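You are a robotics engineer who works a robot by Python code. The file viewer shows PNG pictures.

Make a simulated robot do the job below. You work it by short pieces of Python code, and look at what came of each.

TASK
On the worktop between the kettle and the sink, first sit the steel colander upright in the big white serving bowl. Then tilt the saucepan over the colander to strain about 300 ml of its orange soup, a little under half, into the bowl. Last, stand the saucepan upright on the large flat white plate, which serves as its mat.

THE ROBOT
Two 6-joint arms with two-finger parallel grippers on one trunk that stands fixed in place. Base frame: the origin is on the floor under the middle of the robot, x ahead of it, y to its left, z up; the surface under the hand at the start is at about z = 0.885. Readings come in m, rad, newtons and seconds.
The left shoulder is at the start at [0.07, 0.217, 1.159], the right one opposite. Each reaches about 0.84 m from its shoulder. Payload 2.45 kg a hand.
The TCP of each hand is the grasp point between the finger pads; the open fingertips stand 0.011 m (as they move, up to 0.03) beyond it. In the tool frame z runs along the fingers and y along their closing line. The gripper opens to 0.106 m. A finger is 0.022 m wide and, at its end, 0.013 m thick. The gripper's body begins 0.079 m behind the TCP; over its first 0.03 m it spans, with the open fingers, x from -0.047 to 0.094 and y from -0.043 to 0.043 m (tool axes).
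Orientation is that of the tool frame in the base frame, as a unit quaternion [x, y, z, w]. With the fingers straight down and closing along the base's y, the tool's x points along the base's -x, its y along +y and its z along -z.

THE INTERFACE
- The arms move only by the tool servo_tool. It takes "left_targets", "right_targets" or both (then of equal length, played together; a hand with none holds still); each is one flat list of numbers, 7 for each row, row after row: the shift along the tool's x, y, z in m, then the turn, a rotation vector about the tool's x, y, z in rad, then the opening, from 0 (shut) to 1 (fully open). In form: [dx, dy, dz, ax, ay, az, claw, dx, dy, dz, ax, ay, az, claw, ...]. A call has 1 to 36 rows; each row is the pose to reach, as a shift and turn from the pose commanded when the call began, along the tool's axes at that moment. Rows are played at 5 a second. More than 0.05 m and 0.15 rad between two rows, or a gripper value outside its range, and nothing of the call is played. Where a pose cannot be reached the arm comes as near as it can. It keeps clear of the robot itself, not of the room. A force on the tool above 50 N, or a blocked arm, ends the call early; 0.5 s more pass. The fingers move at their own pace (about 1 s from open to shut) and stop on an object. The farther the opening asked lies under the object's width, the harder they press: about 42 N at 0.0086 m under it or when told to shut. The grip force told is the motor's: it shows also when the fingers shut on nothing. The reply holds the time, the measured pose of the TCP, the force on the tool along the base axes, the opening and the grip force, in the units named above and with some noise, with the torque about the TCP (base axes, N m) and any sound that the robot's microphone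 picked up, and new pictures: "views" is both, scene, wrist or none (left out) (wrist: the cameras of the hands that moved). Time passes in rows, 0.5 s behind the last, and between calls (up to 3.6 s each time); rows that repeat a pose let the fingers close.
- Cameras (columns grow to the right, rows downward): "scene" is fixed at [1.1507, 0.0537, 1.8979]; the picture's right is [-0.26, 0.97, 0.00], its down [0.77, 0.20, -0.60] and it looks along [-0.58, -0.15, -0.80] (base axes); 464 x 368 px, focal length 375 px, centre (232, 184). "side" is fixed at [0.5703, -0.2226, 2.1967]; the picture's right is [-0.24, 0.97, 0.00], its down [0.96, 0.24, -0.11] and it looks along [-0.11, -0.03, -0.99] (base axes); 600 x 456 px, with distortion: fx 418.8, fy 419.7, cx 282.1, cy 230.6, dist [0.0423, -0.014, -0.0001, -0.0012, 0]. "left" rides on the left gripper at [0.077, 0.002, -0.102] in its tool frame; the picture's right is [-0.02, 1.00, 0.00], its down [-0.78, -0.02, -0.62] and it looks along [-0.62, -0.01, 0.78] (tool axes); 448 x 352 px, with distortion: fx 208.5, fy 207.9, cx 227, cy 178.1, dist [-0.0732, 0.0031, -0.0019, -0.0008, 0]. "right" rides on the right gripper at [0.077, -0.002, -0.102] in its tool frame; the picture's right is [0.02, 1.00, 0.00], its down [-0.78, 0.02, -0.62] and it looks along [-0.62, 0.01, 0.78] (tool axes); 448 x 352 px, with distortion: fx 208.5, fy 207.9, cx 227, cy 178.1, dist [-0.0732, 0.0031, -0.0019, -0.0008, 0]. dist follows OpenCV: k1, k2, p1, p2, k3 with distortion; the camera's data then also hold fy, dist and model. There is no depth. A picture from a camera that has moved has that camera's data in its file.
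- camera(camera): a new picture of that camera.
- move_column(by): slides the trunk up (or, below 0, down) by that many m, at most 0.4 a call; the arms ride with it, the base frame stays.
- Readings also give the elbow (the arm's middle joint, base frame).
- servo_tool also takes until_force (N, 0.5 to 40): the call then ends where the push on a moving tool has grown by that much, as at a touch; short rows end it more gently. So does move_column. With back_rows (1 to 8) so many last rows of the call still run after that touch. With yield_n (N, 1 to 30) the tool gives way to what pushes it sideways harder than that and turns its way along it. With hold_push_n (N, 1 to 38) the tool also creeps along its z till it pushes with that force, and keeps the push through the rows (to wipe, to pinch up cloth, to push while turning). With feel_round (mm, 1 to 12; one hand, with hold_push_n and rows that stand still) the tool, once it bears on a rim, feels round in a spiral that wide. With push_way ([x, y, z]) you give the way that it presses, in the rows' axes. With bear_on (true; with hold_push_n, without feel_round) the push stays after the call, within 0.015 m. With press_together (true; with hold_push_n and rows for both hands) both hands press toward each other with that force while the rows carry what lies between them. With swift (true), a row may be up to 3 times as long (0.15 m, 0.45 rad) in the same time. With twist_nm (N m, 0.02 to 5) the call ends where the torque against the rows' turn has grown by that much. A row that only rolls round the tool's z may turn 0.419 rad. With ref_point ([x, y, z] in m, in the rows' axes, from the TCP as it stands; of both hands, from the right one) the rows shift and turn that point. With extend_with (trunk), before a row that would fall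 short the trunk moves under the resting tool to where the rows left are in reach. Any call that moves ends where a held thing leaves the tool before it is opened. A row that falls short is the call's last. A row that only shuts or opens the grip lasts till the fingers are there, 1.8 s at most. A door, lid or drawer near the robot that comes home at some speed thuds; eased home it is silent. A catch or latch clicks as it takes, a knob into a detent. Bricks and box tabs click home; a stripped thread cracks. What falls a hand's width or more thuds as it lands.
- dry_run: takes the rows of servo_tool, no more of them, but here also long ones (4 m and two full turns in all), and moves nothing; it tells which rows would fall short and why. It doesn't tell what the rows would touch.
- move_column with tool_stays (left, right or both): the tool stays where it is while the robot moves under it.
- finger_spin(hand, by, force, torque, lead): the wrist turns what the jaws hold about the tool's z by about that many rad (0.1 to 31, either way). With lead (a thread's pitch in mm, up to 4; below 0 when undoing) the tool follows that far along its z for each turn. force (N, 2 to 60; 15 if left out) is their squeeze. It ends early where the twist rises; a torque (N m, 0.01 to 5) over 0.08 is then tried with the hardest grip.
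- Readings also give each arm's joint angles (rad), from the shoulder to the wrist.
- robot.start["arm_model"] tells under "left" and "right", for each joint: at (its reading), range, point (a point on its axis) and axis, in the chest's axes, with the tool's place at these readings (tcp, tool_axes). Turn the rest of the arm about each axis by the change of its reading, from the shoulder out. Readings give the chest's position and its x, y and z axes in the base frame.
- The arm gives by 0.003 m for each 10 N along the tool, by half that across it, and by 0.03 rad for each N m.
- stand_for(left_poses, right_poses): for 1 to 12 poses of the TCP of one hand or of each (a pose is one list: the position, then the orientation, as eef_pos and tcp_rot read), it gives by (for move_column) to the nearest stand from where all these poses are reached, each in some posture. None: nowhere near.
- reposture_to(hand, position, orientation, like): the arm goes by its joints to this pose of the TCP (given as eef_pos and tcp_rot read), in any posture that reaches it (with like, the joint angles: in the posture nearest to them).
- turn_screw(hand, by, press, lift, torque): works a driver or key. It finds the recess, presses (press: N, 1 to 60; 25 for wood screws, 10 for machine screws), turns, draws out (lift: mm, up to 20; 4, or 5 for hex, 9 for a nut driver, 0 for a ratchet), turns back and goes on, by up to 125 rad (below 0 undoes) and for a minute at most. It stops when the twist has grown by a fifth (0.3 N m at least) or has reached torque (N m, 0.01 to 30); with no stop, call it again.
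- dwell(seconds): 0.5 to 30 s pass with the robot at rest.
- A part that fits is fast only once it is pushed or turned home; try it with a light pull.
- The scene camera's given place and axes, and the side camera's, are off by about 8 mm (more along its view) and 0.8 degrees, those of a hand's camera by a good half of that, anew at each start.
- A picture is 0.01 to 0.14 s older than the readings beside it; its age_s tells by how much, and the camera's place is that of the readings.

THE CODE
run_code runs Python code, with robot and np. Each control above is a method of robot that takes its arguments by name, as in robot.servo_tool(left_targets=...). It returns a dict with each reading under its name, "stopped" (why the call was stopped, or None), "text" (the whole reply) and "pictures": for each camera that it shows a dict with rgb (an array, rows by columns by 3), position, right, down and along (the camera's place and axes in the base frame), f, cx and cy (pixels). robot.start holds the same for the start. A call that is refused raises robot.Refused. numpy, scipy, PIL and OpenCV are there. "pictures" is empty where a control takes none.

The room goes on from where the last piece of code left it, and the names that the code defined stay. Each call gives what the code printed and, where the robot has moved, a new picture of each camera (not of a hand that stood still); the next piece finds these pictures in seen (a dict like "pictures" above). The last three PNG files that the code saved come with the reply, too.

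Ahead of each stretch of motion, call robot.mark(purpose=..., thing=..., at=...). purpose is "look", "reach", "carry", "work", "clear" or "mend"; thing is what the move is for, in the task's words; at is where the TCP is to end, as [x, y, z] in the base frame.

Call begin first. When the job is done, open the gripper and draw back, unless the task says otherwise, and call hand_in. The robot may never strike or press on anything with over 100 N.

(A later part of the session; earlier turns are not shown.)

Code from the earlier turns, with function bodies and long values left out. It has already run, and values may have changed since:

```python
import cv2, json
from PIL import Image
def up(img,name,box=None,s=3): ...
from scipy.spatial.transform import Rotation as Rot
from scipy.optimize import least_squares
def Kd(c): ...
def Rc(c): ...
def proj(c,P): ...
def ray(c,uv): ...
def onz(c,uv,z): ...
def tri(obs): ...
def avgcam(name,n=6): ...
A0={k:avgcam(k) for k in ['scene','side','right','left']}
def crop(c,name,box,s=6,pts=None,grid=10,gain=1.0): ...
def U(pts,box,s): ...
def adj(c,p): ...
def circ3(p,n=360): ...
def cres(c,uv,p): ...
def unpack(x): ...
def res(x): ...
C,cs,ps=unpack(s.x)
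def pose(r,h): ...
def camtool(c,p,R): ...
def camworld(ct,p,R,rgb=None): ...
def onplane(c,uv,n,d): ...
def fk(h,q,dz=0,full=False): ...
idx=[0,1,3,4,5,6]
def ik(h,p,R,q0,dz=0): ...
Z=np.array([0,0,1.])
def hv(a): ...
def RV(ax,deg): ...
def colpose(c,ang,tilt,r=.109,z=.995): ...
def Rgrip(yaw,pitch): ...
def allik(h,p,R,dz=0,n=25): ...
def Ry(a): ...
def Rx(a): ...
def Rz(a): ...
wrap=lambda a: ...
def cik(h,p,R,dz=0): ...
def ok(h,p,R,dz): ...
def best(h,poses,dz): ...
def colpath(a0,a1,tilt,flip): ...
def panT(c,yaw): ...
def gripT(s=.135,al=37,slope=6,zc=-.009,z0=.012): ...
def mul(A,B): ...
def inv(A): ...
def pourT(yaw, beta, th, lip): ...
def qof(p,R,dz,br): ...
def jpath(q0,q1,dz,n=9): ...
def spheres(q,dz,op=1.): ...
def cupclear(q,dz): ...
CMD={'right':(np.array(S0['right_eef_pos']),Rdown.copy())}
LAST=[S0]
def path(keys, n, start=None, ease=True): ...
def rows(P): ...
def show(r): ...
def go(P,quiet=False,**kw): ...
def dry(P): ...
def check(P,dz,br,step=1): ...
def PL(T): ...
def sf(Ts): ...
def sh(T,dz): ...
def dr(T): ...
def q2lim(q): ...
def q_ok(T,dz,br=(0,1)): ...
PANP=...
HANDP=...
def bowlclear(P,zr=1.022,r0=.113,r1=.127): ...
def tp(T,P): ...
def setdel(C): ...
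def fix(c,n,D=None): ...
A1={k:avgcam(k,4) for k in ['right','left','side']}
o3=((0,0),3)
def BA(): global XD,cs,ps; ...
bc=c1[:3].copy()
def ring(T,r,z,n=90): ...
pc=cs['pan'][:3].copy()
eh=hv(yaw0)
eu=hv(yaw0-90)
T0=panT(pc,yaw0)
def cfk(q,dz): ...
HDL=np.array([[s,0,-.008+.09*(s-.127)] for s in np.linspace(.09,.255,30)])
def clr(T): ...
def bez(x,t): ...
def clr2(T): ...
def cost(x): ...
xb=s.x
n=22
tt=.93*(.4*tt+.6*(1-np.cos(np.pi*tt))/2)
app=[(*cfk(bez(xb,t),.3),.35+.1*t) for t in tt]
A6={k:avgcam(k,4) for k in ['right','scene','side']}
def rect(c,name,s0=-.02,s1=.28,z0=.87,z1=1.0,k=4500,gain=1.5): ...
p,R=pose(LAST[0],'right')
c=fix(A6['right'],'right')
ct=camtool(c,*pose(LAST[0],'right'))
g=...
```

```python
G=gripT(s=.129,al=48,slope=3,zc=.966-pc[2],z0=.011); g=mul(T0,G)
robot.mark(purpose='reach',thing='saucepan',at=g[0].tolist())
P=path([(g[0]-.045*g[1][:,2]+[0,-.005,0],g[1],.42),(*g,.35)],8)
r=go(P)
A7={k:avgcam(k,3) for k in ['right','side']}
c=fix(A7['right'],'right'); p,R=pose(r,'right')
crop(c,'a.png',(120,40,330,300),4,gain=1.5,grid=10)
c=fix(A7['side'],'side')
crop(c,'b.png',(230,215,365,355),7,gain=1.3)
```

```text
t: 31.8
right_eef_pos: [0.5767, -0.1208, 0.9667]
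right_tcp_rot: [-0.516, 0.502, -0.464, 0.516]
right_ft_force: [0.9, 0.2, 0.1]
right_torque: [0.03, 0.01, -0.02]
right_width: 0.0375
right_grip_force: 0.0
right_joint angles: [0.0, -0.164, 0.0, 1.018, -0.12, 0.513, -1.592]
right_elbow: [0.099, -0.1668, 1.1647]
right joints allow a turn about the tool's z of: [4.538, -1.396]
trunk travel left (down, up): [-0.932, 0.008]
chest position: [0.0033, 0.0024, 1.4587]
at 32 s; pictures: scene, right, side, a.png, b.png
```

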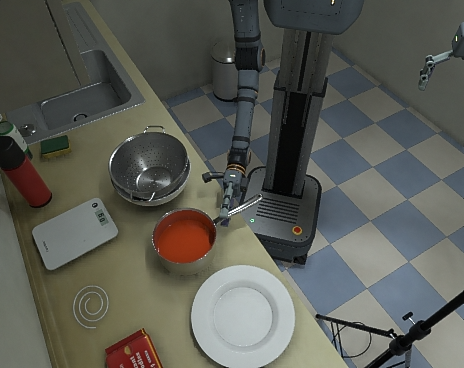

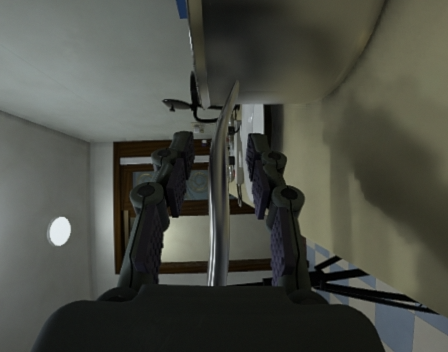

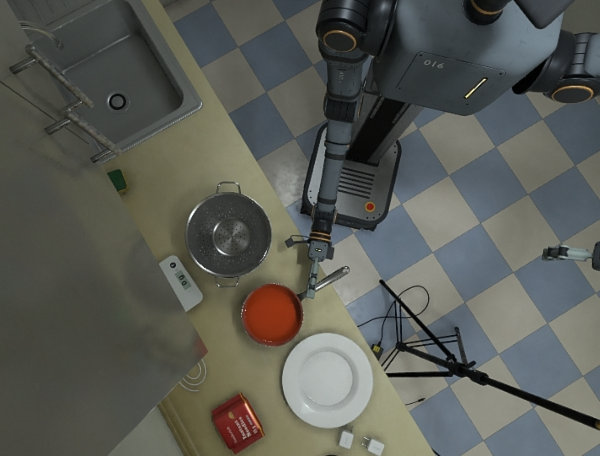

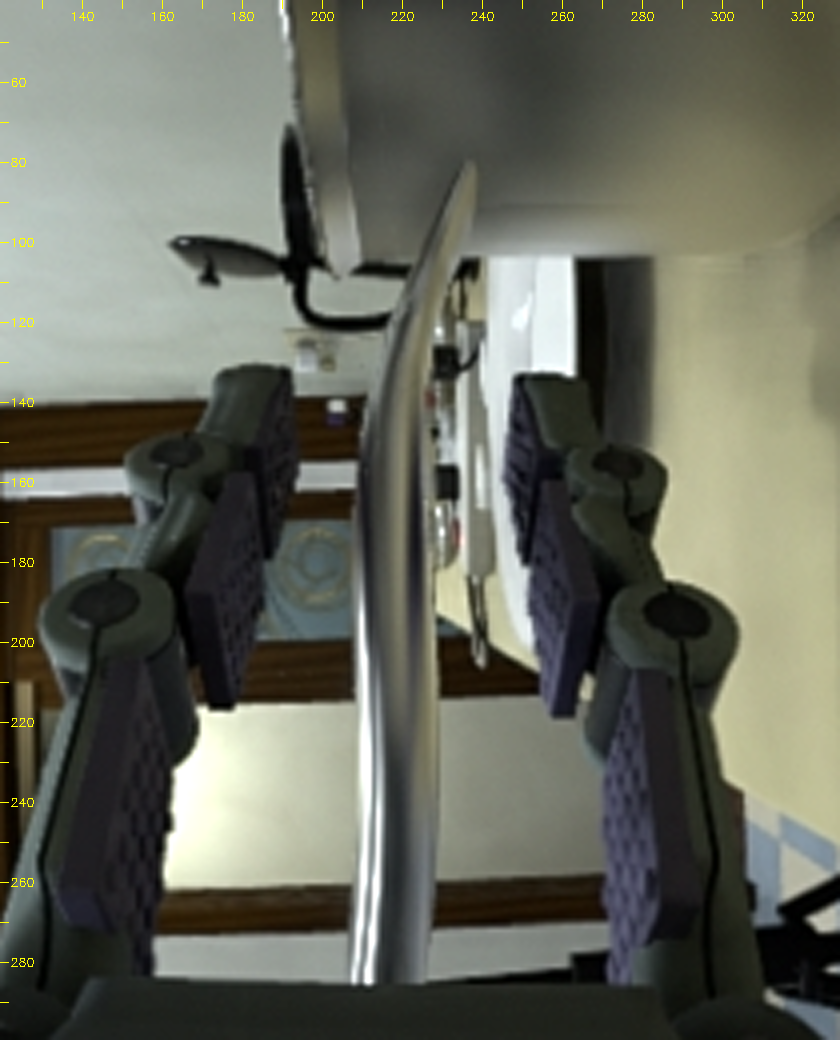

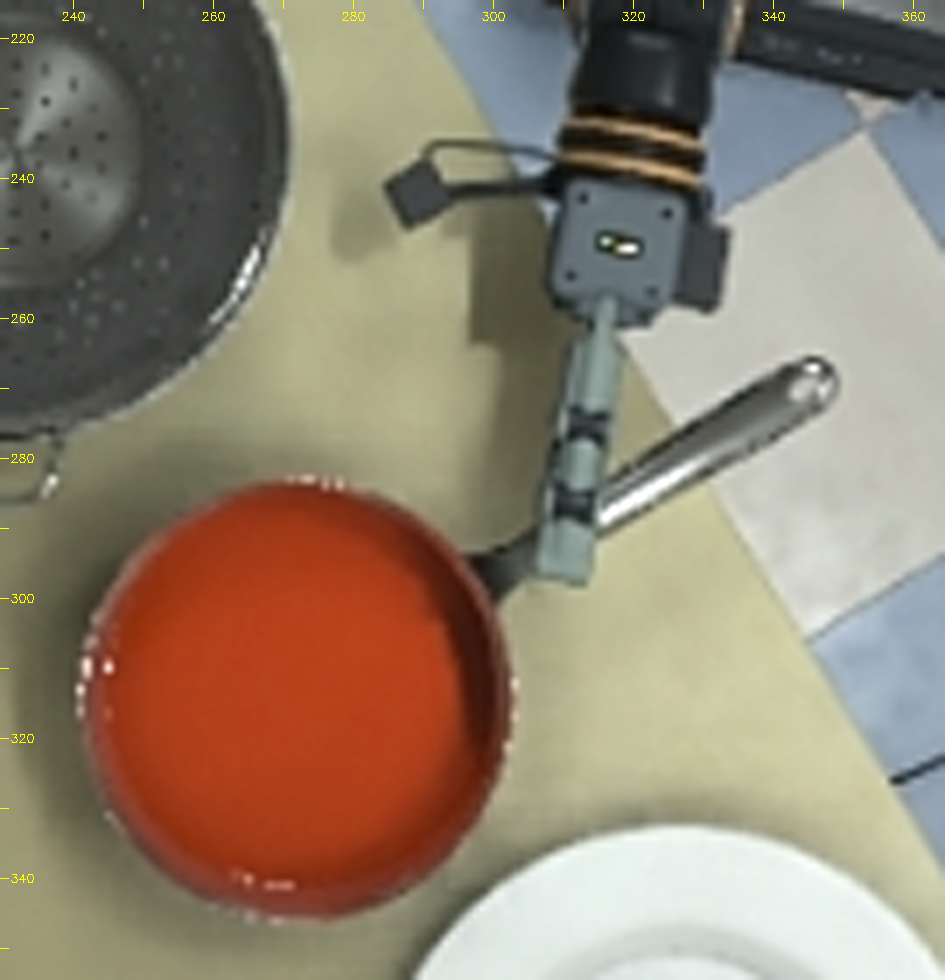

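```python
g2=(g[0]+.0025*g[1][:,2],g[1])
r=go([(*g2,.22),(*g2,0.)]); 
A8=avgcam('right',3); Tg=pose(r,'right')
G=mul(inv(T0),g2)
tgt=mul(pourT(140,115,20,[bc[0],bc[1],1.12]),G)
robot.mark(purpose='carry',thing='saucepan',at=tgt[0].tolist())
def about(T,c,R): return c+R@(T[0]-c),R@T[1]
gc=T0[0]+eh*.129
T=about(g2,gc,RV(Z,1.5)@RV(-eu,2.5))
P=path([(T[0]+.035*Z+[0,-.004,0],T[1],0.)],7)
print(mul(P[-1][:2],inv(G))); dry(P)
```

```text
t: 32.9
right_eef_pos: [0.5796, -0.1207, 0.9662]
right_tcp_rot: [0.517, -0.503, 0.462, -0.516]
right_ft_force: [0.7, 0.2, 4.0]
right_torque: [0.18, 0.18, 0.06]
right_width: 0.0111
right_grip_force: 41.5
right_joint angles: [0.007, -0.164, 0.0, 1.019, -0.12, 0.499, -1.59]
right_elbow: [0.104, -0.1705, 1.1644]
right joints allow a turn about the tool's z of: [4.538, -1.396]
trunk travel left (down, up): [-0.932, 0.008]
chest position: [0.0029, 0.0024, 1.4587]
(array([ 0.6822, -0.2131,  1.0131]), array([[-0.7315, -0.6811, -0.0319],
       [ 0.6805, -0.7322,  0.0297],
       [-0.0436,  0.    ,  0.999 ]]))
every row is in reach
at 33 s; pictures: scene, right, side
```

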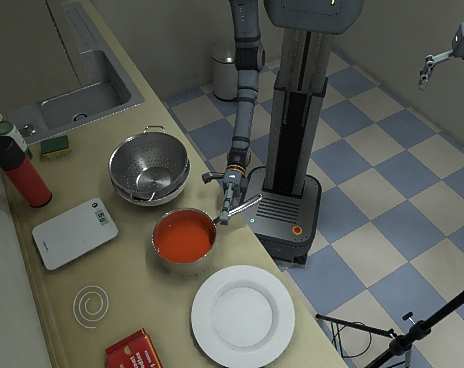

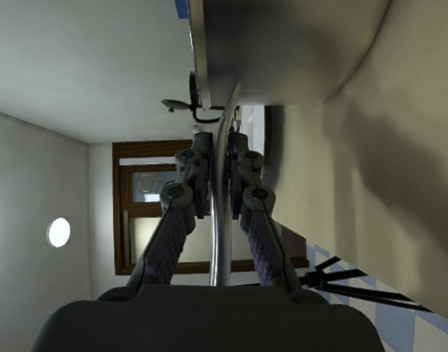

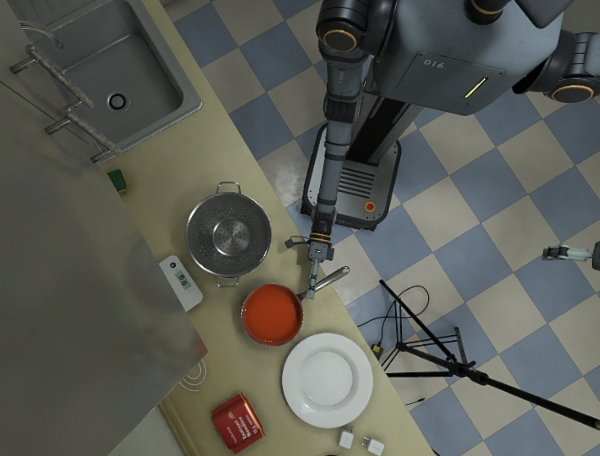

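```python
r=go(P)
A9={k:avgcam(k,3) for k in ['right','scene','side','left']}
TP=mul(pose(r,'right'),inv(G)); print(TP)
c=fix(A9['right'],'right')
im=np.hstack([A8['rgb'][:300,130:420],c['rgb'][:300,130:420]]); up(np.clip(im*1.5,0,255).astype(np.uint8),'a.png',s=2.5)
c=fix(A9['scene'],'scene'); crop(c,'b.png',(140,150,275,285),7,gain=1.3,pts=[proj(c,ring(TP,.0903,0,60))])
```

```text
t: 35.7
right_eef_pos: [0.5788, -0.1254, 1.0011]
right_tcp_rot: [0.521, -0.48, 0.475, -0.521]
right_ft_force: [-0.6, 0.1, -12.0]
right_torque: [1.09, 1.05, 0.02]
right_width: 0.0145
right_grip_force: 42.1
right_joint angles: [-0.07, -0.162, 0.0, 1.206, -0.23, 0.428, -1.517]
right_elbow: [0.0785, -0.1648, 1.1663]
right joints allow a turn about the tool's z of: [4.538, -1.396]
trunk travel left (down, up): [-0.932, 0.008]
chest position: [0.0051, 0.0016, 1.46]
(array([ 0.6813, -0.2124,  1.0133]), array([[-0.7305, -0.6821, -0.0331],
       [ 0.6814, -0.7312,  0.0309],
       [-0.0453,  0.0001,  0.999 ]]))
at 36 s; pictures: scene, right, side, a.png, b.png
```

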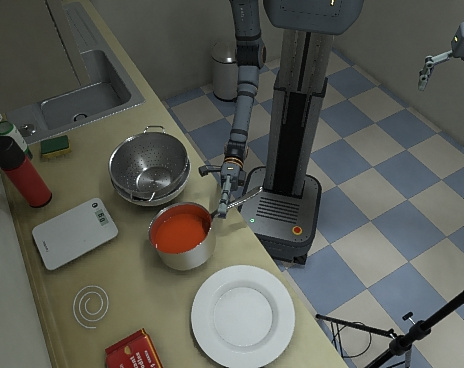

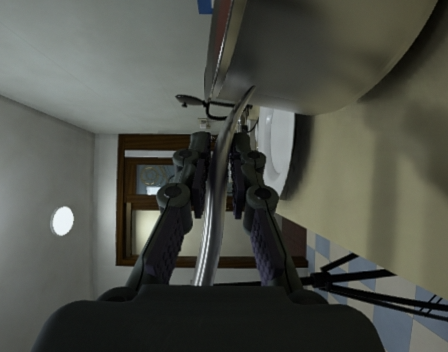

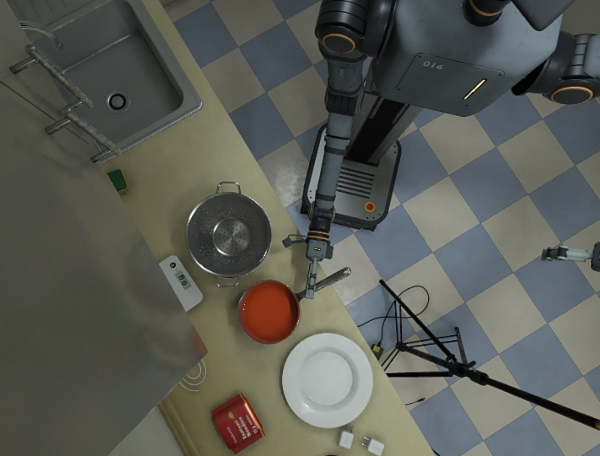

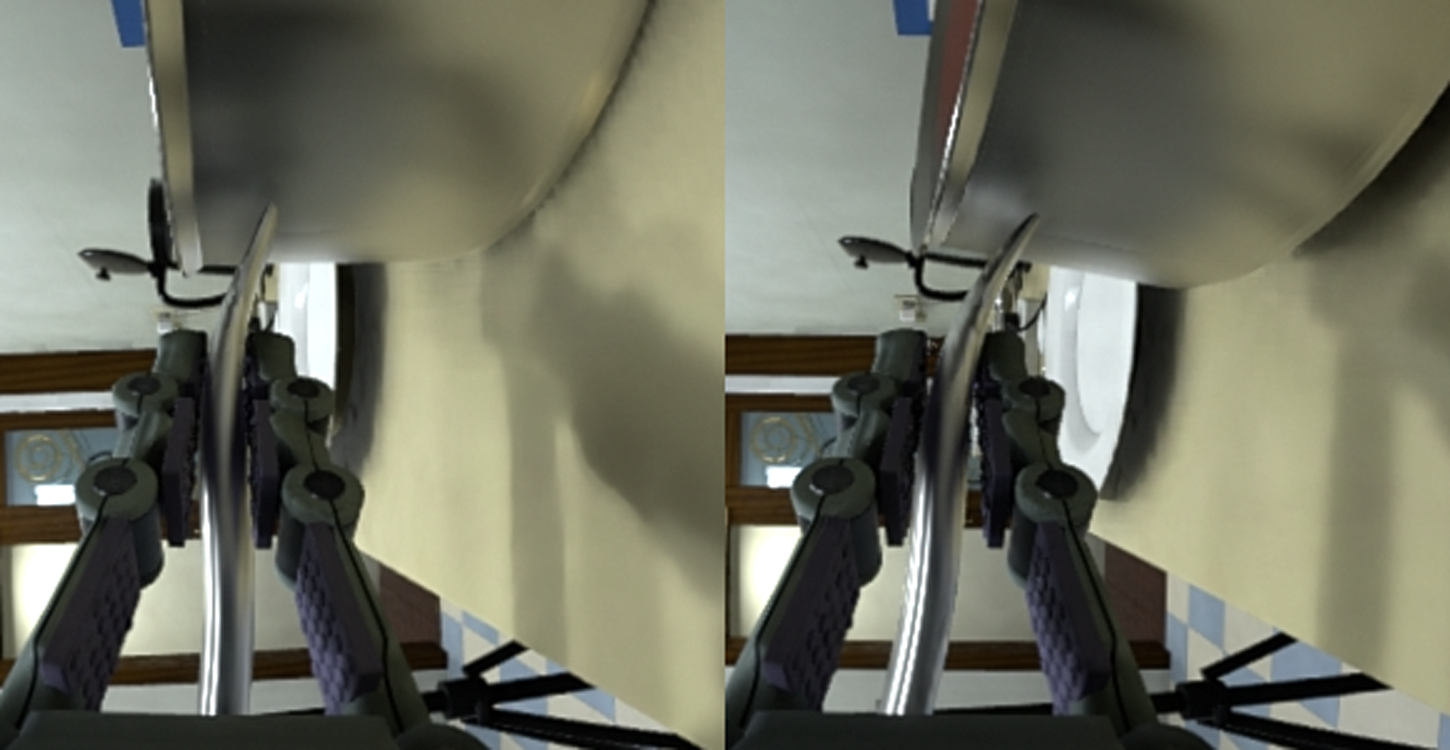

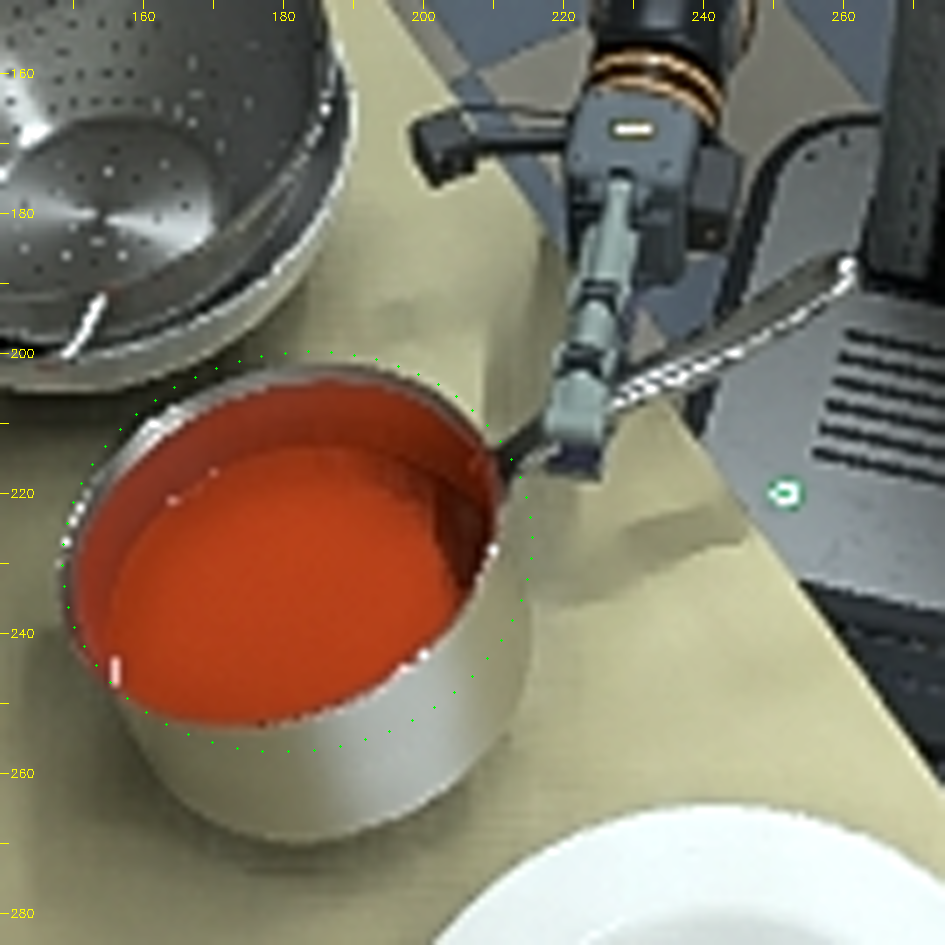

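```python
def redcont(c,near):
    im=cv2.resize(c['rgb'],None,fx=4,fy=4,interpolation=cv2.INTER_CUBIC).astype(float)
    red=(im[...,0]-im[...,1])/(im[...,0]+im[...,1]+10)
    m=cv2.morphologyEx((red>.2).astype(np.uint8),cv2.MORPH_CLOSE,np.ones((7,7),np.uint8))
    cn,_=cv2.findContours(m,cv2.RETR_EXTERNAL,cv2.CHAIN_APPROX_NONE)
    cn=[(k[:,0]+.5)/4-.5 for k in cn if cv2.contourArea(k)>2000]
    u=proj(c,near)[0]; k=min(cn,key=lambda k:np.linalg.norm(k.mean(0)-u))
    return k[::8]
def ringres(c,T,uv,r,z):
    return cres(camtool(c,*T),uv,np.array([0,0,z,r]))
def fitpan(A,Tin,rz=None,use=('scene','side','left')):
    V=[(fix(A[n],n)) for n in use if n in A]; Kc=[redcont(c,Tin[0]) for c in V]
    def mk(x): return Tin[0]+x[:3],Tin[1]@Rot.from_rotvec([x[3],x[4],0]).as_matrix()
    def f(x): return np.concatenate([ringres(c,mk(x),k,x[5],-.003) for c,k in zip(V,Kc)]+[[0 if rz is None else (x[5]-rz)*1e4]])
    s=least_squares(f,[0,0,0,0,0,.084],loss='soft_l1',f_scale=.4); T=mk(s.x)
    n=T[1][:,2]; print('centre',T[0],'normal',n,'tilt %.1f toward %.0f'%(np.degrees(np.arccos(n[2])),np.degrees(np.arctan2(n[1],n[0]))),'r %.4f rms %.2f'%(s.x[5],np.sqrt(np.mean(s.fun**2))))
    return T
fitpan({'scene':A0['scene'],'side':A0['side'],'left':A1['left']},T0)
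fitpan({'scene':A0['scene'],'side':A0['side']},T0)
T9=fitpan(A9,TP); fitpan(A9,TP,use=('scene','side'))
print('rel rotvec deg',np.degrees(Rot.from_matrix(TP[1].T@T9[1]).as_rotvec()))
c=avgcam('right',3)
up(np.clip(128+3*(c['rgb'].astype(float)-A9['right']['rgb']),0,255).astype(np.uint8),'a.png',s=2)
c=fix(A9['left'],'left'); crop(c,'b.png',(0,70,190,230),6,gain=1.4,pts=[proj(c,ring(T9,.0903,0,60)),proj(c,ring(T9,.078,-.09,60))])
```

```text
centre [ 0.68   -0.2124  0.9696] normal [-0.0065 -0.0428  0.9991] tilt 2.5 toward -99 r 0.0861 rms 0.62
centre [ 0.6798 -0.2122  0.969 ] normal [-0.0364 -0.029   0.9989] tilt 2.7 toward -141 r 0.0864 rms 0.27
centre [ 0.672  -0.2249  0.9934] normal [-0.0811 -0.2291  0.97  ] tilt 14.1 toward -109 r 0.0863 rms 0.39
centre [ 0.6719 -0.2249  0.9942] normal [-0.1002 -0.228   0.9685] tilt 14.4 toward -114 r 0.0866 rms 0.33
rel rotvec deg [-12.9249  -8.1633  -0.    ]
at 36 s; pictures: a.png, b.png
```

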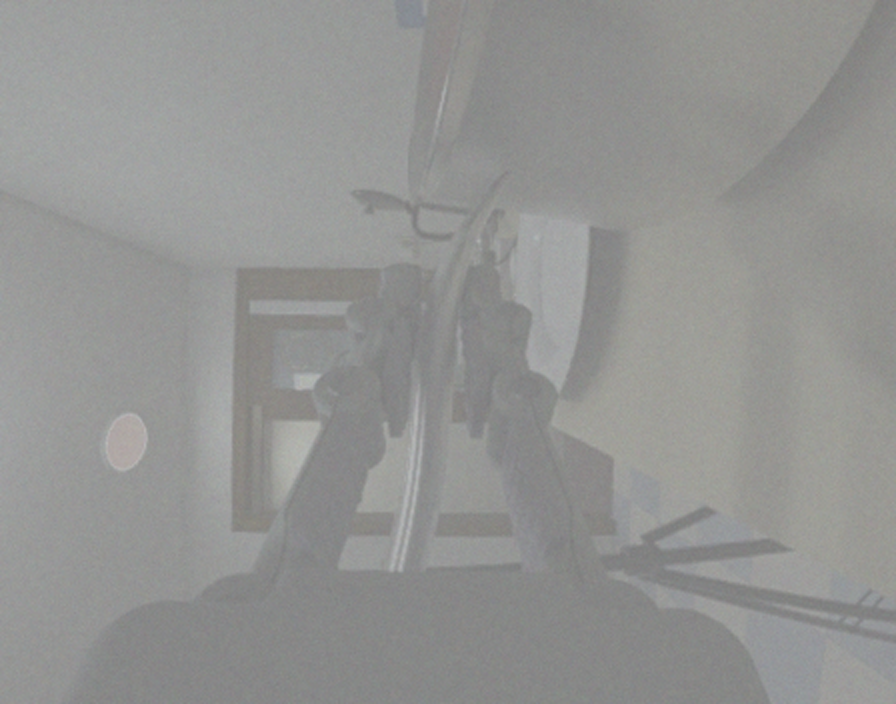

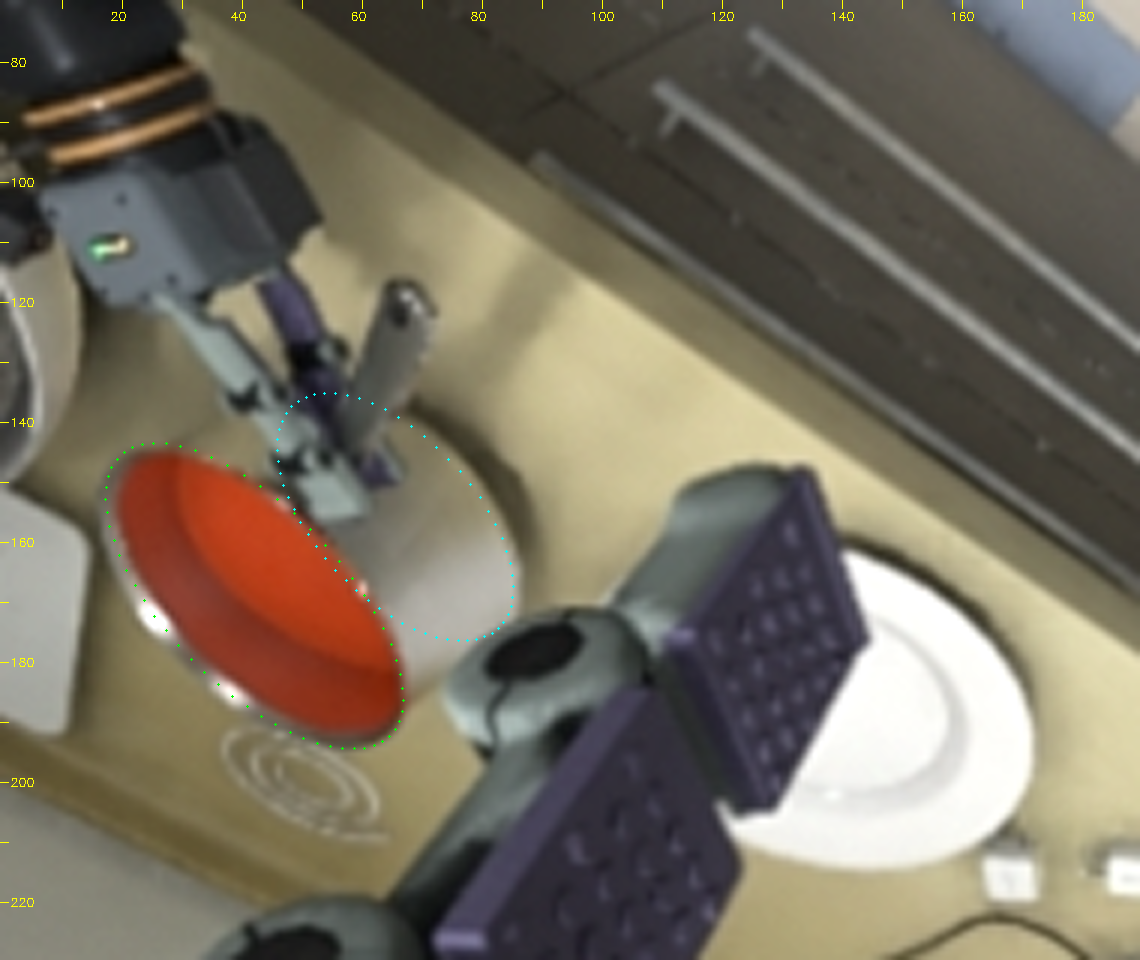

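```python
def rimres(c,T,k,m): 
    a=ringres(c,T,k,m[0],m[1]); b=ringres(c,T,k,m[2],m[3]); sg=np.sign(np.mean(ringres(c,T,k,.06,0)))
    return np.maximum(sg*a,sg*b)
V0=[fix(A0['scene'],'scene'),fix(A0['side'],'side'),fix(A1['left'],'left')]; K0=[redcont(c,pc) for c in V0]
K0[2]=K0[2][~((K0[2][:,0]>70)&(K0[2][:,1]>174))]
RM={}
for n,c,k in zip(['scene','side','left'],V0,K0):
    m0=np.array([.086,-.005,.088,0])
    s=least_squares(lambda m:np.r_[rimres(c,T0,k-m[4:],m),(m[:4]-m0)/.002,m[4:]/.3],np.r_[m0,0,0],loss='soft_l1',f_scale=.5); RM[n]=s.x; print(n,s.x,np.sqrt(np.mean(s.fun**2)))
HOLE=tp(inv(T0),ps['hole'][None])[0]; GC=np.array([.129,0,.966-pc[2]]); GCt=tp(inv(mul(inv(T0),g2)),GC[None])[0]
def fitpan(A,Tin,tool=None,holes={},use=('scene','side','left'),mask={}):
    use=[n for n in use if n in A]
    V={n:fix(A[n],n) for n in A}; Kc={n:redcont(V[n],Tin[0]) for n in use}
    for n in mask: Kc[n]=Kc[n][mask[n](Kc[n])]
    def mk(x): return Tin[0]+x[:3],Tin[1]@Rot.from_rotvec(x[3:]).as_matrix()
    def f(x):
        T=mk(x); r=[rimres(V[n],T,Kc[n]-RM[n][4:],RM[n]) for n in use]+[[x[5]*.1]]
        for n,uv in holes.items(): r.append(2*(proj(V[n],tp(T,HOLE[None]))-uv).ravel())
        if tool is not None: r.append((tp(T,GC[None])-tp(tool,GCt[None])).ravel()/.002)
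        return np.concatenate(r)
    s=least_squares(f,np.zeros(6),loss='soft_l1',f_scale=.4); T=mk(s.x)
    n=T[1][:,2]; print('centre',T[0],'tilt %.1f toward %.0f'%(np.degrees(np.arccos(n[2])),np.degrees(np.arctan2(n[1],n[0]))),'handle',T[1][:,0],'rms %.2f'%np.sqrt(np.mean(s.fun**2)),s.fun[-3:])
    if tool is not None: print('  slip deg',np.degrees(Rot.from_matrix(mul(tool,inv(G0))[1].T@T[1]).as_rotvec()).round(1))
    return T
G0=mul(inv(T0),g2)
T9=fitpan(A9,TP,pose(LAST[0],'right'),holes={'left':U((403,312),(0,70),6),'scene':U((843,268),(140,150),7)})
G=mul(inv(T9),pose(LAST[0],'right'))
# volume model
gx,gy=np.meshgrid(np.linspace(-.09,.09,181),np.linspace(-.09,.09,181)); gr=np.hypot(gx,gy); RI=.0815; HB=-.088; rcn=.012
bot=np.where(gr<RI,HB+rcn-np.sqrt(np.maximum(0,rcn**2-np.maximum(0,gr-(RI-rcn))**2)),1)
def vol_level(z): return np.maximum(0,z-bot).sum()*1e-6*1e6
def vol_tilt(th,rl=.087): return np.maximum(0,np.minimum(0,(gx-rl)*np.tan(np.radians(th)))-bot).sum()
print('start',vol_level(cs['soup'][2]-pc[2]))
for th in range(28,58,2): print(th,round(vol_tilt(th)),round(vol_tilt(th,.0815)))
```

```text
scene [ 0.0867 -0.008   0.0866  0.0001 -0.1816  0.3503] 0.32757705927183717
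side [ 0.0864 -0.005   0.088  -0.      0.0214 -0.0307] 0.2663267403629058
left [ 0.0858 -0.0069  0.0877  0.     -0.035  -0.2784] 0.3495790940726331
centre [ 0.6718 -0.2247  0.9957] tilt 11.8 toward -111 handle [-0.6494  0.7539  0.0995] rms 0.39 [ 0.6225 -0.7696  0.5731]
  slip deg [-10.5  -7.7  -7. ]
start 676.894365122402
28 858 918
30 781 844
32 708 772
34 641 706
36 580 644
38 524 588
40 473 536
42 427 489
44 384 445
46 345 405
48 310 368
50 277 334
52 247 302
54 219 273
56 193 246
at 36 s; pictures: none, as the robot has not moved
```

```python
def wrench(T,V):
    # gravity torque about the grip centre, tool axes
    n=T[1][2]; lo,hi=-.2,.1
    for i in range(18):
        m=(lo+hi)/2; top=np.minimum(0,(m-n[0]*gx-n[1]*gy)/n[2]); h=np.maximum(0,top-bot)
        lo,hi=(m,hi) if h.sum()<V else (lo,m)
    cl=np.array([(h*gx).sum(),(h*gy).sum(),(h*(top-h/2)).sum()])/h.sum()
    Ws=V*.0099; Wp=12-680*.0099; com=(Ws*cl+Wp*np.array([.022,0,-.052]))/(Ws+Wp)
    t=np.cross(T[1]@(com-GC),-Z*(Ws+Wp)); return mul(T,G)[1].T@t
print('now',wrench(T9,680))
CHP=np.array([[*(bc[:2]+r*hv(a0+a)[:2]),1.02] for a0 in [13,193] for r,a in [(.125,-16),(.14,-13),(.152,-10),(.15,-5),(.15,0),(.15,5),(.152,10),(.14,13),(.125,16)]])
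def allclear(T):
    X=tp(T,PANP); H=tp(mul(T,G),HANDP)
    return min(bowlclear(X),np.linalg.norm(X[:,None]-CHP,axis=2).min()-.003),min(bowlclear(H),np.linalg.norm(H[:,None]-CHP,axis=2).min()-.003)
for th,V,z in [(25,680,1.10),(34,660,1.085),(47,370,1.065)]:
    for beta in [120,130,135,140,145,150,160]:
        L=[]
        for yaw in range(110,160,2):
            T=pourT(yaw,beta,th,[bc[0]+.01,bc[1],z]); q,m=q_ok(mul(T,G),.3)
            if m>0: L.append((m,yaw,q,T))
        if L:
            m,yaw,q,T=max(L,key=lambda l:l[0]); print(th,beta,'yaw',yaw,(L[0][1],L[-1][1]),'m %.2f'%m,q[idx].round(2),wrench(T,V).round(2),np.round(allclear(T),3))
```

```text
now [-0.8613 -0.0008  1.0967]
25 120 yaw 134 (122, 158) m 0.38 [-0.74  0.25  2.14  0.16  0.28 -1.32] [-0.88  0.28  0.98] [0.013 0.085]
25 130 yaw 130 (122, 150) m 0.28 [-0.77  0.15  2.23  0.14  0.13 -1.36] [-0.84  0.23  0.97] [0.014 0.101]
25 135 yaw 128 (124, 146) m 0.24 [-0.78  0.09  2.27 -0.01  0.06 -1.25] [-0.83  0.19  0.96] [0.014 0.11 ]
25 140 yaw 128 (124, 142) m 0.19 [-0.81  0.12  2.32  1.06  0.02 -2.29] [-0.81  0.16  0.96] [0.014 0.118]
25 145 yaw 128 (124, 140) m 0.15 [-0.84  0.17  2.37  2.47  0.06  2.61] [-0.79  0.12  0.95] [0.014 0.126]
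25 150 yaw 128 (124, 138) m 0.10 [-0.87  0.23  2.41  2.52  0.12  2.6 ] [-0.77  0.08  0.95] [0.014 0.134]
25 160 yaw 126 (122, 134) m 0.03 [-0.89  0.22  2.48  2.82  0.23  2.28] [-0.73 -0.01  0.95] [0.015 0.141]
34 120 yaw 134 (120, 158) m 0.40 [-0.74  0.28  2.11  0.26  0.37 -1.26] [-0.85  0.46  0.85] [0.008 0.074]
34 130 yaw 128 (120, 148) m 0.29 [-0.76  0.15  2.23  0.38  0.17 -1.44] [-0.81  0.39  0.84] [0.009 0.094]
34 135 yaw 126 (120, 144) m 0.23 [-0.77  0.12  2.28  0.65  0.09 -1.74] [-0.78  0.35  0.83] [0.009 0.104]
34 140 yaw 126 (120, 140) m 0.17 [-0.8   0.18  2.34  1.69  0.08 -2.72] [-0.76  0.3   0.82] [0.009 0.114]
34 145 yaw 124 (124, 136) m 0.13 [-0.8   0.13  2.39  2.62  0.12  2.6 ] [-0.74  0.25  0.82] [0.009 0.124]
34 150 yaw 124 (124, 132) m 0.08 [-0.82  0.22  2.44  2.66  0.21  2.62] [-0.71  0.19  0.81] [0.009 0.133]
47 120 yaw 132 (118, 156) m 0.42 [-0.73  0.26  2.07  0.36  0.49 -1.15] [-0.6   0.52  0.45] [0.004 0.06 ]
47 130 yaw 124 (116, 146) m 0.30 [-0.73  0.14  2.21  0.63  0.25 -1.48] [-0.55  0.45  0.43] [0.004 0.084]
47 135 yaw 122 (116, 140) m 0.23 [-0.74  0.14  2.28  1.08  0.17 -1.92] [-0.53  0.41  0.42] [0.004 0.096]
47 140 yaw 120 (114, 134) m 0.17 [-0.75  0.14  2.34  1.86  0.16 -2.69] [-0.5   0.37  0.41] [0.004 0.108]
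47 145 yaw 116 (114, 130) m 0.13 [-0.71  0.02  2.39  2.59  0.21  2.78] [-0.48  0.32  0.41] [0.004 0.119]
47 150 yaw 116 (114, 126) m 0.07 [-0.72  0.15  2.45  2.69  0.34  2.78] [-0.45  0.27  0.4 ] [0.005 0.13 ]
at 36 s; pictures: none, as the robot has not moved
```

```python
def panC(c,yaw,beta,th): return np.array(c,float),RV(Z,yaw)@RV(np.cross(Z,hv(beta)),th)
def K(T): return (*mul(T,G),0.)
def checkp(P,dz=.3,step=1,V=680):
    for p,R,o in P[step-1::step]:
        q,m=q_ok((p,R),dz); T=mul((p,R),inv(G))
        print(T[0].round(3),'tilt %.1f'%np.degrees(np.arccos(T[1][2,2])),None if q is None else q[idx].round(2),'m %.2f'%m,np.round(allclear(T),3),wrench(T,V).round(2))
YAW,BETA=136,137
def lipT(th):
    z=np.interp(th,[20,26,34,47,55],[1.12,1.112,1.101,1.085,1.075])
    return pourT(YAW,BETA,th,np.array([bc[0],bc[1],z])-.005*hv(YAW+BETA))
keys=[K(panC([.677,-.226,1.07],136,120,11)),K(panC([.655,-.245,1.135],141,124,11)),K(panC([.57,-.285,1.148],141,132,15)),K(lipT(25))]
P=path(keys,26); checkp(P,step=2); dry(P)
checkp([K(lipT(t)) for t in [30,35,40,45,50,54]],V=400)
dry(P+[K(lipT(t)) for t in [30,35,40,45,50,54]])
```

```text
[ 0.673 -0.225  1.001] tilt 11.8 [-0.06 -0.16  1.21 -0.26  0.41 -1.49] m -0.00 [0.032 0.029] [-0.86 -0.    1.1 ]
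[ 0.675 -0.224  1.016] tilt 11.5 [-0.09 -0.16  1.3  -0.37  0.36 -1.38] m 0.00 [0.033 0.025] [-0.86 -0.01  1.1 ]
[ 0.676 -0.224  1.039] tilt 11.2 [-0.13 -0.15  1.42 -0.58  0.3  -1.16] m 0.01 [0.026 0.018] [-0.86 -0.01  1.1 ]
[ 0.677 -0.226  1.068] tilt 11.0 [-0.17 -0.12  1.56 -0.96  0.25 -0.76] m 0.04 [0.035 0.029] [-0.86 -0.02  1.1 ]
[ 0.672 -0.231  1.103] tilt 11.0 [-0.22 -0.07  1.72 -1.46  0.25 -0.2 ] m 0.09 [0.034 0.063] [-0.86 -0.02  1.1 ]
[ 0.657 -0.243  1.133] tilt 11.0 [-0.28  0.02  1.88 -1.75  0.27  0.2 ] m 0.18 [0.028 0.083] [-0.85 -0.03  1.1 ]
[ 0.626 -0.262  1.143] tilt 11.9 [-0.39  0.14  2.01 -1.76  0.23  0.33] m 0.30 [0.017 0.091] [-0.85 -0.02  1.09]
[ 0.584 -0.281  1.147] tilt 14.1 [-0.55  0.3   2.13 -1.48  0.13  0.22] m 0.39 [0.016 0.097] [-0.85  0.01  1.07]
[ 0.551 -0.29   1.15 ] tilt 16.6 [-0.68  0.43  2.21 -0.1   0.05 -1.03] m 0.30 [0.019 0.107] [-0.84  0.05  1.05]
[ 0.523 -0.298  1.151] tilt 19.6 [-0.8   0.53  2.28  0.97  0.14 -2.01] m 0.23 [0.022 0.117] [-0.84  0.1   1.02]
[ 0.502 -0.303  1.151] tilt 22.4 [-0.89  0.57  2.33  1.13  0.23 -2.12] m 0.18 [0.025 0.123] [-0.83  0.14  0.99]
[ 0.488 -0.305  1.151] tilt 24.3 [-0.94  0.59  2.36  1.16  0.28 -2.13] m 0.16 [0.027 0.128] [-0.82  0.17  0.97]
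[ 0.484 -0.305  1.151] tilt 25.0 [-0.96  0.59  2.37  1.17  0.29 -2.12] m 0.15 [0.027 0.13 ] [-0.82  0.18  0.96]
right hand would fall short: row 18, 19, 20 (row 18: the arm can't take that pose from this posture; short by 0.006 m and 0.017 rad; another posture of the arm reaches the last pose; with extend_with the robot looks for a place from which the rows are in reach)
[ 0.484 -0.309  1.15 ] tilt 30.0 [-0.98  0.72  2.38  1.29  0.4  -2.09] m 0.14 [0.026 0.128] [-0.6   0.2   0.67]
[ 0.484 -0.313  1.15 ] tilt 35.0 [-1.01  0.88  2.38  1.39  0.54 -2.01] m 0.13 [0.024 0.127] [-0.59  0.26  0.61]
[ 0.484 -0.317  1.15 ] tilt 40.0 [-1.06  1.1   2.39  1.5   0.73 -1.91] m 0.09 [0.023 0.125] [-0.57  0.33  0.54]
[ 0.485 -0.323  1.15 ] tilt 45.0 None m -9.00 [0.023 0.124] [-0.55  0.38  0.47]
[ 0.485 -0.328  1.149] tilt 50.0 None m -9.00 [0.022 0.122] [-0.52  0.44  0.39]
[ 0.485 -0.333  1.147] tilt 54.0 None m -9.00 [0.021 0.12 ] [-0.49  0.48  0.33]
right hand would fall short: row 18, 19, 20, 30, 31, 32 (row 18: the arm can't take that pose from this posture; short by 0.006 m and 0.017 rad; the last pose is in reach with the trunk moved by -0.55 m; with extend_with the robot looks for a place from which the rows are in reach)
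at 36 s; pictures: scene, side
```

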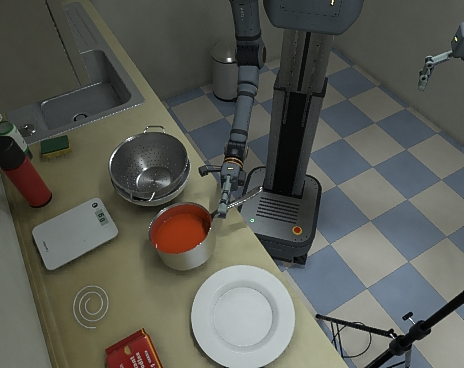

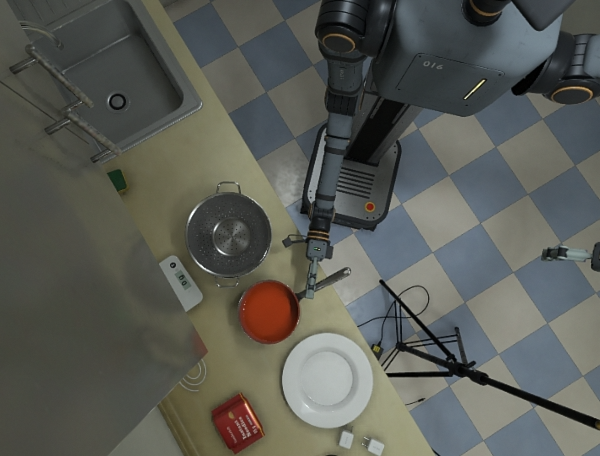

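```python
def lipT(th,dl=0):
    z=np.interp(th,[20,26,34,47,55],[1.118,1.11,1.098,1.082,1.072]); yaw=np.interp(th,[25,55],[137,127]); beta=np.interp(th,[25,55],[136,134])
    return pourT(yaw,beta,th,np.array([bc[0]+.005,bc[1],z])+(dl-.003)*hv(yaw+beta))
checkp([K(lipT(t)) for t in [25,30,35,40,45,50,55]],V=400)
from math import comb
def bezq(Cq,t): n=len(Cq)-1; return sum(comb(n,i)*t**i*(1-t)**(n-i)*Cq[i] for i in range(n+1))
def full(x): q=np.zeros(7); q[idx]=x; return q
PANS=PANP[::3]
def sclear(X):
    r=np.linalg.norm(X[:,:2]-bc[:2],axis=1)-.127; z=X[:,2]-1.022
    b=(np.hypot(np.maximum(r,0),np.maximum(z,0))+np.minimum(np.maximum(r,z),0)).min()
    return min(b,np.linalg.norm(X[:,None]-CHP,axis=2).min()-.003)
def optpath(q0,q1,init,dz,tiltmax,need,extra=None):
    ts=np.linspace(0,1,25)
    def mk(x): return [q0]+[full(v) for v in x.reshape(-1,6)]+[q1]
    def f(x):
        Cq=mk(x); Q=np.array([bezq(Cq,t) for t in ts]); Tt=[cfk(q,dz) for q in Q]; Tp=[mul(T,inv(G)) for T in Tt]
        c=np.array([T[0] for T in Tp]); n=np.array([T[1][:,2] for T in Tp]); h=np.array([T[1][:,0] for T in Tp])
        cl=np.array([[sclear(tp(a,PANS)),sclear(tp(b,HANDP))] for a,b in zip(Tp,Tt)])
        lim=np.array([q2lim(q) for q in Q])+.03*np.sin(np.pi*ts)
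        return np.r_[np.diff(c,axis=0).ravel()*10,np.diff(Q,axis=0).ravel()*.7,np.diff(n,axis=0).ravel()*4,np.diff(h,axis=0).ravel()*2,np.maximum(0,need(ts)[:,None]-cl).ravel()*100,np.maximum(0,lim-Q[:,1])*30,np.maximum(0,.22-Q[:,5])*10,np.maximum(0,np.degrees(np.arccos(n[:,2]))-tiltmax(ts))*.3,[] if extra is None else extra(Tp,Q)]
    s=least_squares(f,np.array(init).ravel(),max_nfev=40); return mk(s.x)
q0=q_ok(CMD['right'],.3)[0]; q1=q_ok(mul(lipT(25),G),.3)[0]
CQ=optpath(q0,q1,[[-.2,-.12,1.7,-.6,.35,-1.1],[-.25,0,1.9,-.8,.3,-.9],[-.6,.3,2.15,.3,.3,-1.6]],.3,lambda t:np.interp(t,[0,.6,1],[13,16,25.5]),lambda t:np.interp(t,[0,.2,.8,1],[.022,.028,.022,.005]))
n=28; P=[(*cfk(bezq(CQ,t),.3),0.) for t in (1-np.cos(np.pi*np.arange(1,n+1)/n))/2]
checkp(P,step=2); dry(P+[K(lipT(t)) for t in [30,35,40,45,50,55]])
```

```text
[ 0.489 -0.307  1.149] tilt 25.0 [-0.95  0.64  2.34  1.15  0.32 -2.07] m 0.17 [0.025 0.124] [-0.62  0.14  0.73]
[ 0.492 -0.31   1.148] tilt 30.0 [-0.93  0.62  2.35  1.19  0.32 -2.04] m 0.17 [0.023 0.121] [-0.61  0.21  0.67]
[ 0.495 -0.315  1.147] tilt 35.0 [-0.91  0.6   2.35  1.24  0.34 -2.  ] m 0.16 [0.021 0.118] [-0.6   0.28  0.61]
[ 0.497 -0.319  1.147] tilt 40.0 [-0.9   0.6   2.35  1.28  0.36 -1.96] m 0.16 [0.02  0.116] [-0.58  0.34  0.54]
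[ 0.499 -0.325  1.147] tilt 45.0 [-0.88  0.59  2.35  1.32  0.39 -1.91] m 0.16 [0.019 0.114] [-0.56  0.4   0.47]
[ 0.501 -0.331  1.146] tilt 50.0 [-0.87  0.59  2.35  1.34  0.42 -1.84] m 0.17 [0.019 0.11 ] [-0.53  0.47  0.4 ]
[ 0.502 -0.337  1.144] tilt 55.0 [-0.86  0.59  2.34  1.35  0.46 -1.77] m 0.17 [0.018 0.107] [-0.51  0.52  0.32]
[ 0.671 -0.224  1.004] tilt 12.1 [-0.07 -0.16  1.22 -0.28  0.42 -1.47] m 0.00 [0.032 0.029] [-0.87  0.01  1.1 ]
[ 0.667 -0.22   1.028] tilt 12.7 [-0.12 -0.16  1.33 -0.41  0.4  -1.34] m 0.00 [0.029 0.026] [-0.88  0.04  1.1 ]
[ 0.66  -0.217  1.062] tilt 13.2 [-0.19 -0.15  1.48 -0.59  0.38 -1.16] m 0.01 [0.034 0.023] [-0.89  0.06  1.1 ]
[ 0.652 -0.221  1.099] tilt 13.7 [-0.25 -0.14  1.63 -0.77  0.34 -0.98] m 0.02 [0.039 0.041] [-0.9   0.07  1.11]
[ 0.641 -0.235  1.131] tilt 14.2 [-0.3  -0.11  1.76 -0.88  0.31 -0.83] m 0.05 [0.031 0.066] [-0.9   0.09  1.11]
[ 0.625 -0.253  1.152] tilt 14.9 [-0.37 -0.05  1.86 -0.87  0.28 -0.77] m 0.11 [0.026 0.079] [-0.91  0.1   1.1 ]
[ 0.603 -0.272  1.162] tilt 15.5 [-0.45  0.06  1.95 -0.72  0.27 -0.81] m 0.22 [0.03  0.083] [-0.91  0.12  1.1 ]
[ 0.576 -0.287  1.163] tilt 16.1 [-0.55  0.2   2.03 -0.44  0.26 -0.96] m 0.36 [0.034 0.087] [-0.91  0.13  1.09]
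[ 0.548 -0.296  1.16 ] tilt 17.3 [-0.67  0.34  2.1  -0.07  0.27 -1.18] m 0.41 [0.033 0.092] [-0.9   0.15  1.07]
[ 0.524 -0.3    1.155] tilt 19.2 [-0.78  0.48  2.18  0.33  0.28 -1.44] m 0.34 [0.03  0.103] [-0.88  0.17  1.04]
[ 0.507 -0.303  1.151] tilt 21.5 [-0.86  0.57  2.25  0.67  0.3  -1.69] m 0.27 [0.027 0.11 ] [-0.86  0.18  1.01]
[ 0.496 -0.305  1.148] tilt 23.5 [-0.92  0.62  2.3   0.94  0.31 -1.89] m 0.22 [0.024 0.117] [-0.84  0.18  0.98]
[ 0.49  -0.306  1.148] tilt 24.6 [-0.94  0.63  2.33  1.09  0.32 -2.02] m 0.18 [0.025 0.122] [-0.83  0.19  0.97]
[ 0.489 -0.307  1.149] tilt 25.0 [-0.95  0.64  2.34  1.15  0.32 -2.07] m 0.17 [0.025 0.124] [-0.82  0.19  0.96]
every row is in reach
at 36 s; pictures: scene, side
```

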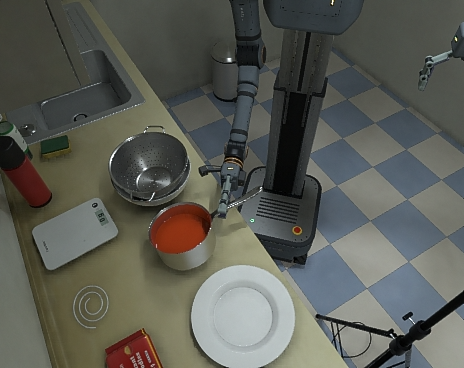

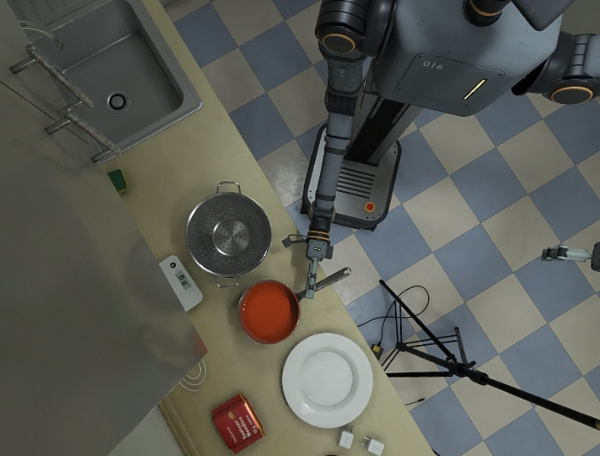

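```python
def seg(CQ,t0,t1,n,dz=.3): return [(*cfk(bezq(CQ,t0+(t1-t0)*t),dz),0.) for t in (1-np.cos(np.pi*np.arange(1,n+1)/n))/2]
robot.mark(purpose='carry',thing='saucepan',at=K(lipT(25))[0].tolist())
r=go(seg(CQ,0,.4,14))
B1={k:avgcam(k,3) for k in ['right','scene','side','left']}
T=fitpan(B1,mul(pose(r,'right'),inv(G)),pose(r,'right'),use=('scene','side')); print('expected',mul(pose(r,'right'),inv(G))[0])
im=np.hstack([A9['right']['rgb'][:300,130:420],B1['right']['rgb'][:300,130:420]]); up(np.clip(im*1.5,0,255).astype(np.uint8),'a.png',s=2.5)
```

```text
t: 39.1
right_eef_pos: [0.5217, -0.1665, 1.1465]
right_tcp_rot: [-0.517, 0.421, -0.466, 0.581]
right_ft_force: [2.9, 4.8, -10.2]
right_torque: [1.26, 0.53, 0.62]
right_width: 0.0163
right_grip_force: 41.5
right_joint angles: [-0.384, -0.019, 0.0, 1.894, -0.911, 0.279, -0.663]
right_elbow: [-0.015, -0.2093, 1.1708]
right joints allow a turn about the tool's z of: [3.665, -2.269]
trunk travel left (down, up): [-0.932, 0.008]
chest position: [0.0049, 0.0024, 1.4601]
centre [ 0.6001 -0.2732  1.1346] tilt 16.5 toward -108 handle [-0.5467  0.8175  0.1814] rms 0.45 [ 0.1064 -0.632   2.1927]
  slip deg [ -8.3 -13.9 -22.4]
expected [ 0.6264 -0.2535  1.1505]
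at 39 s; pictures: scene, right, side, a.png
```

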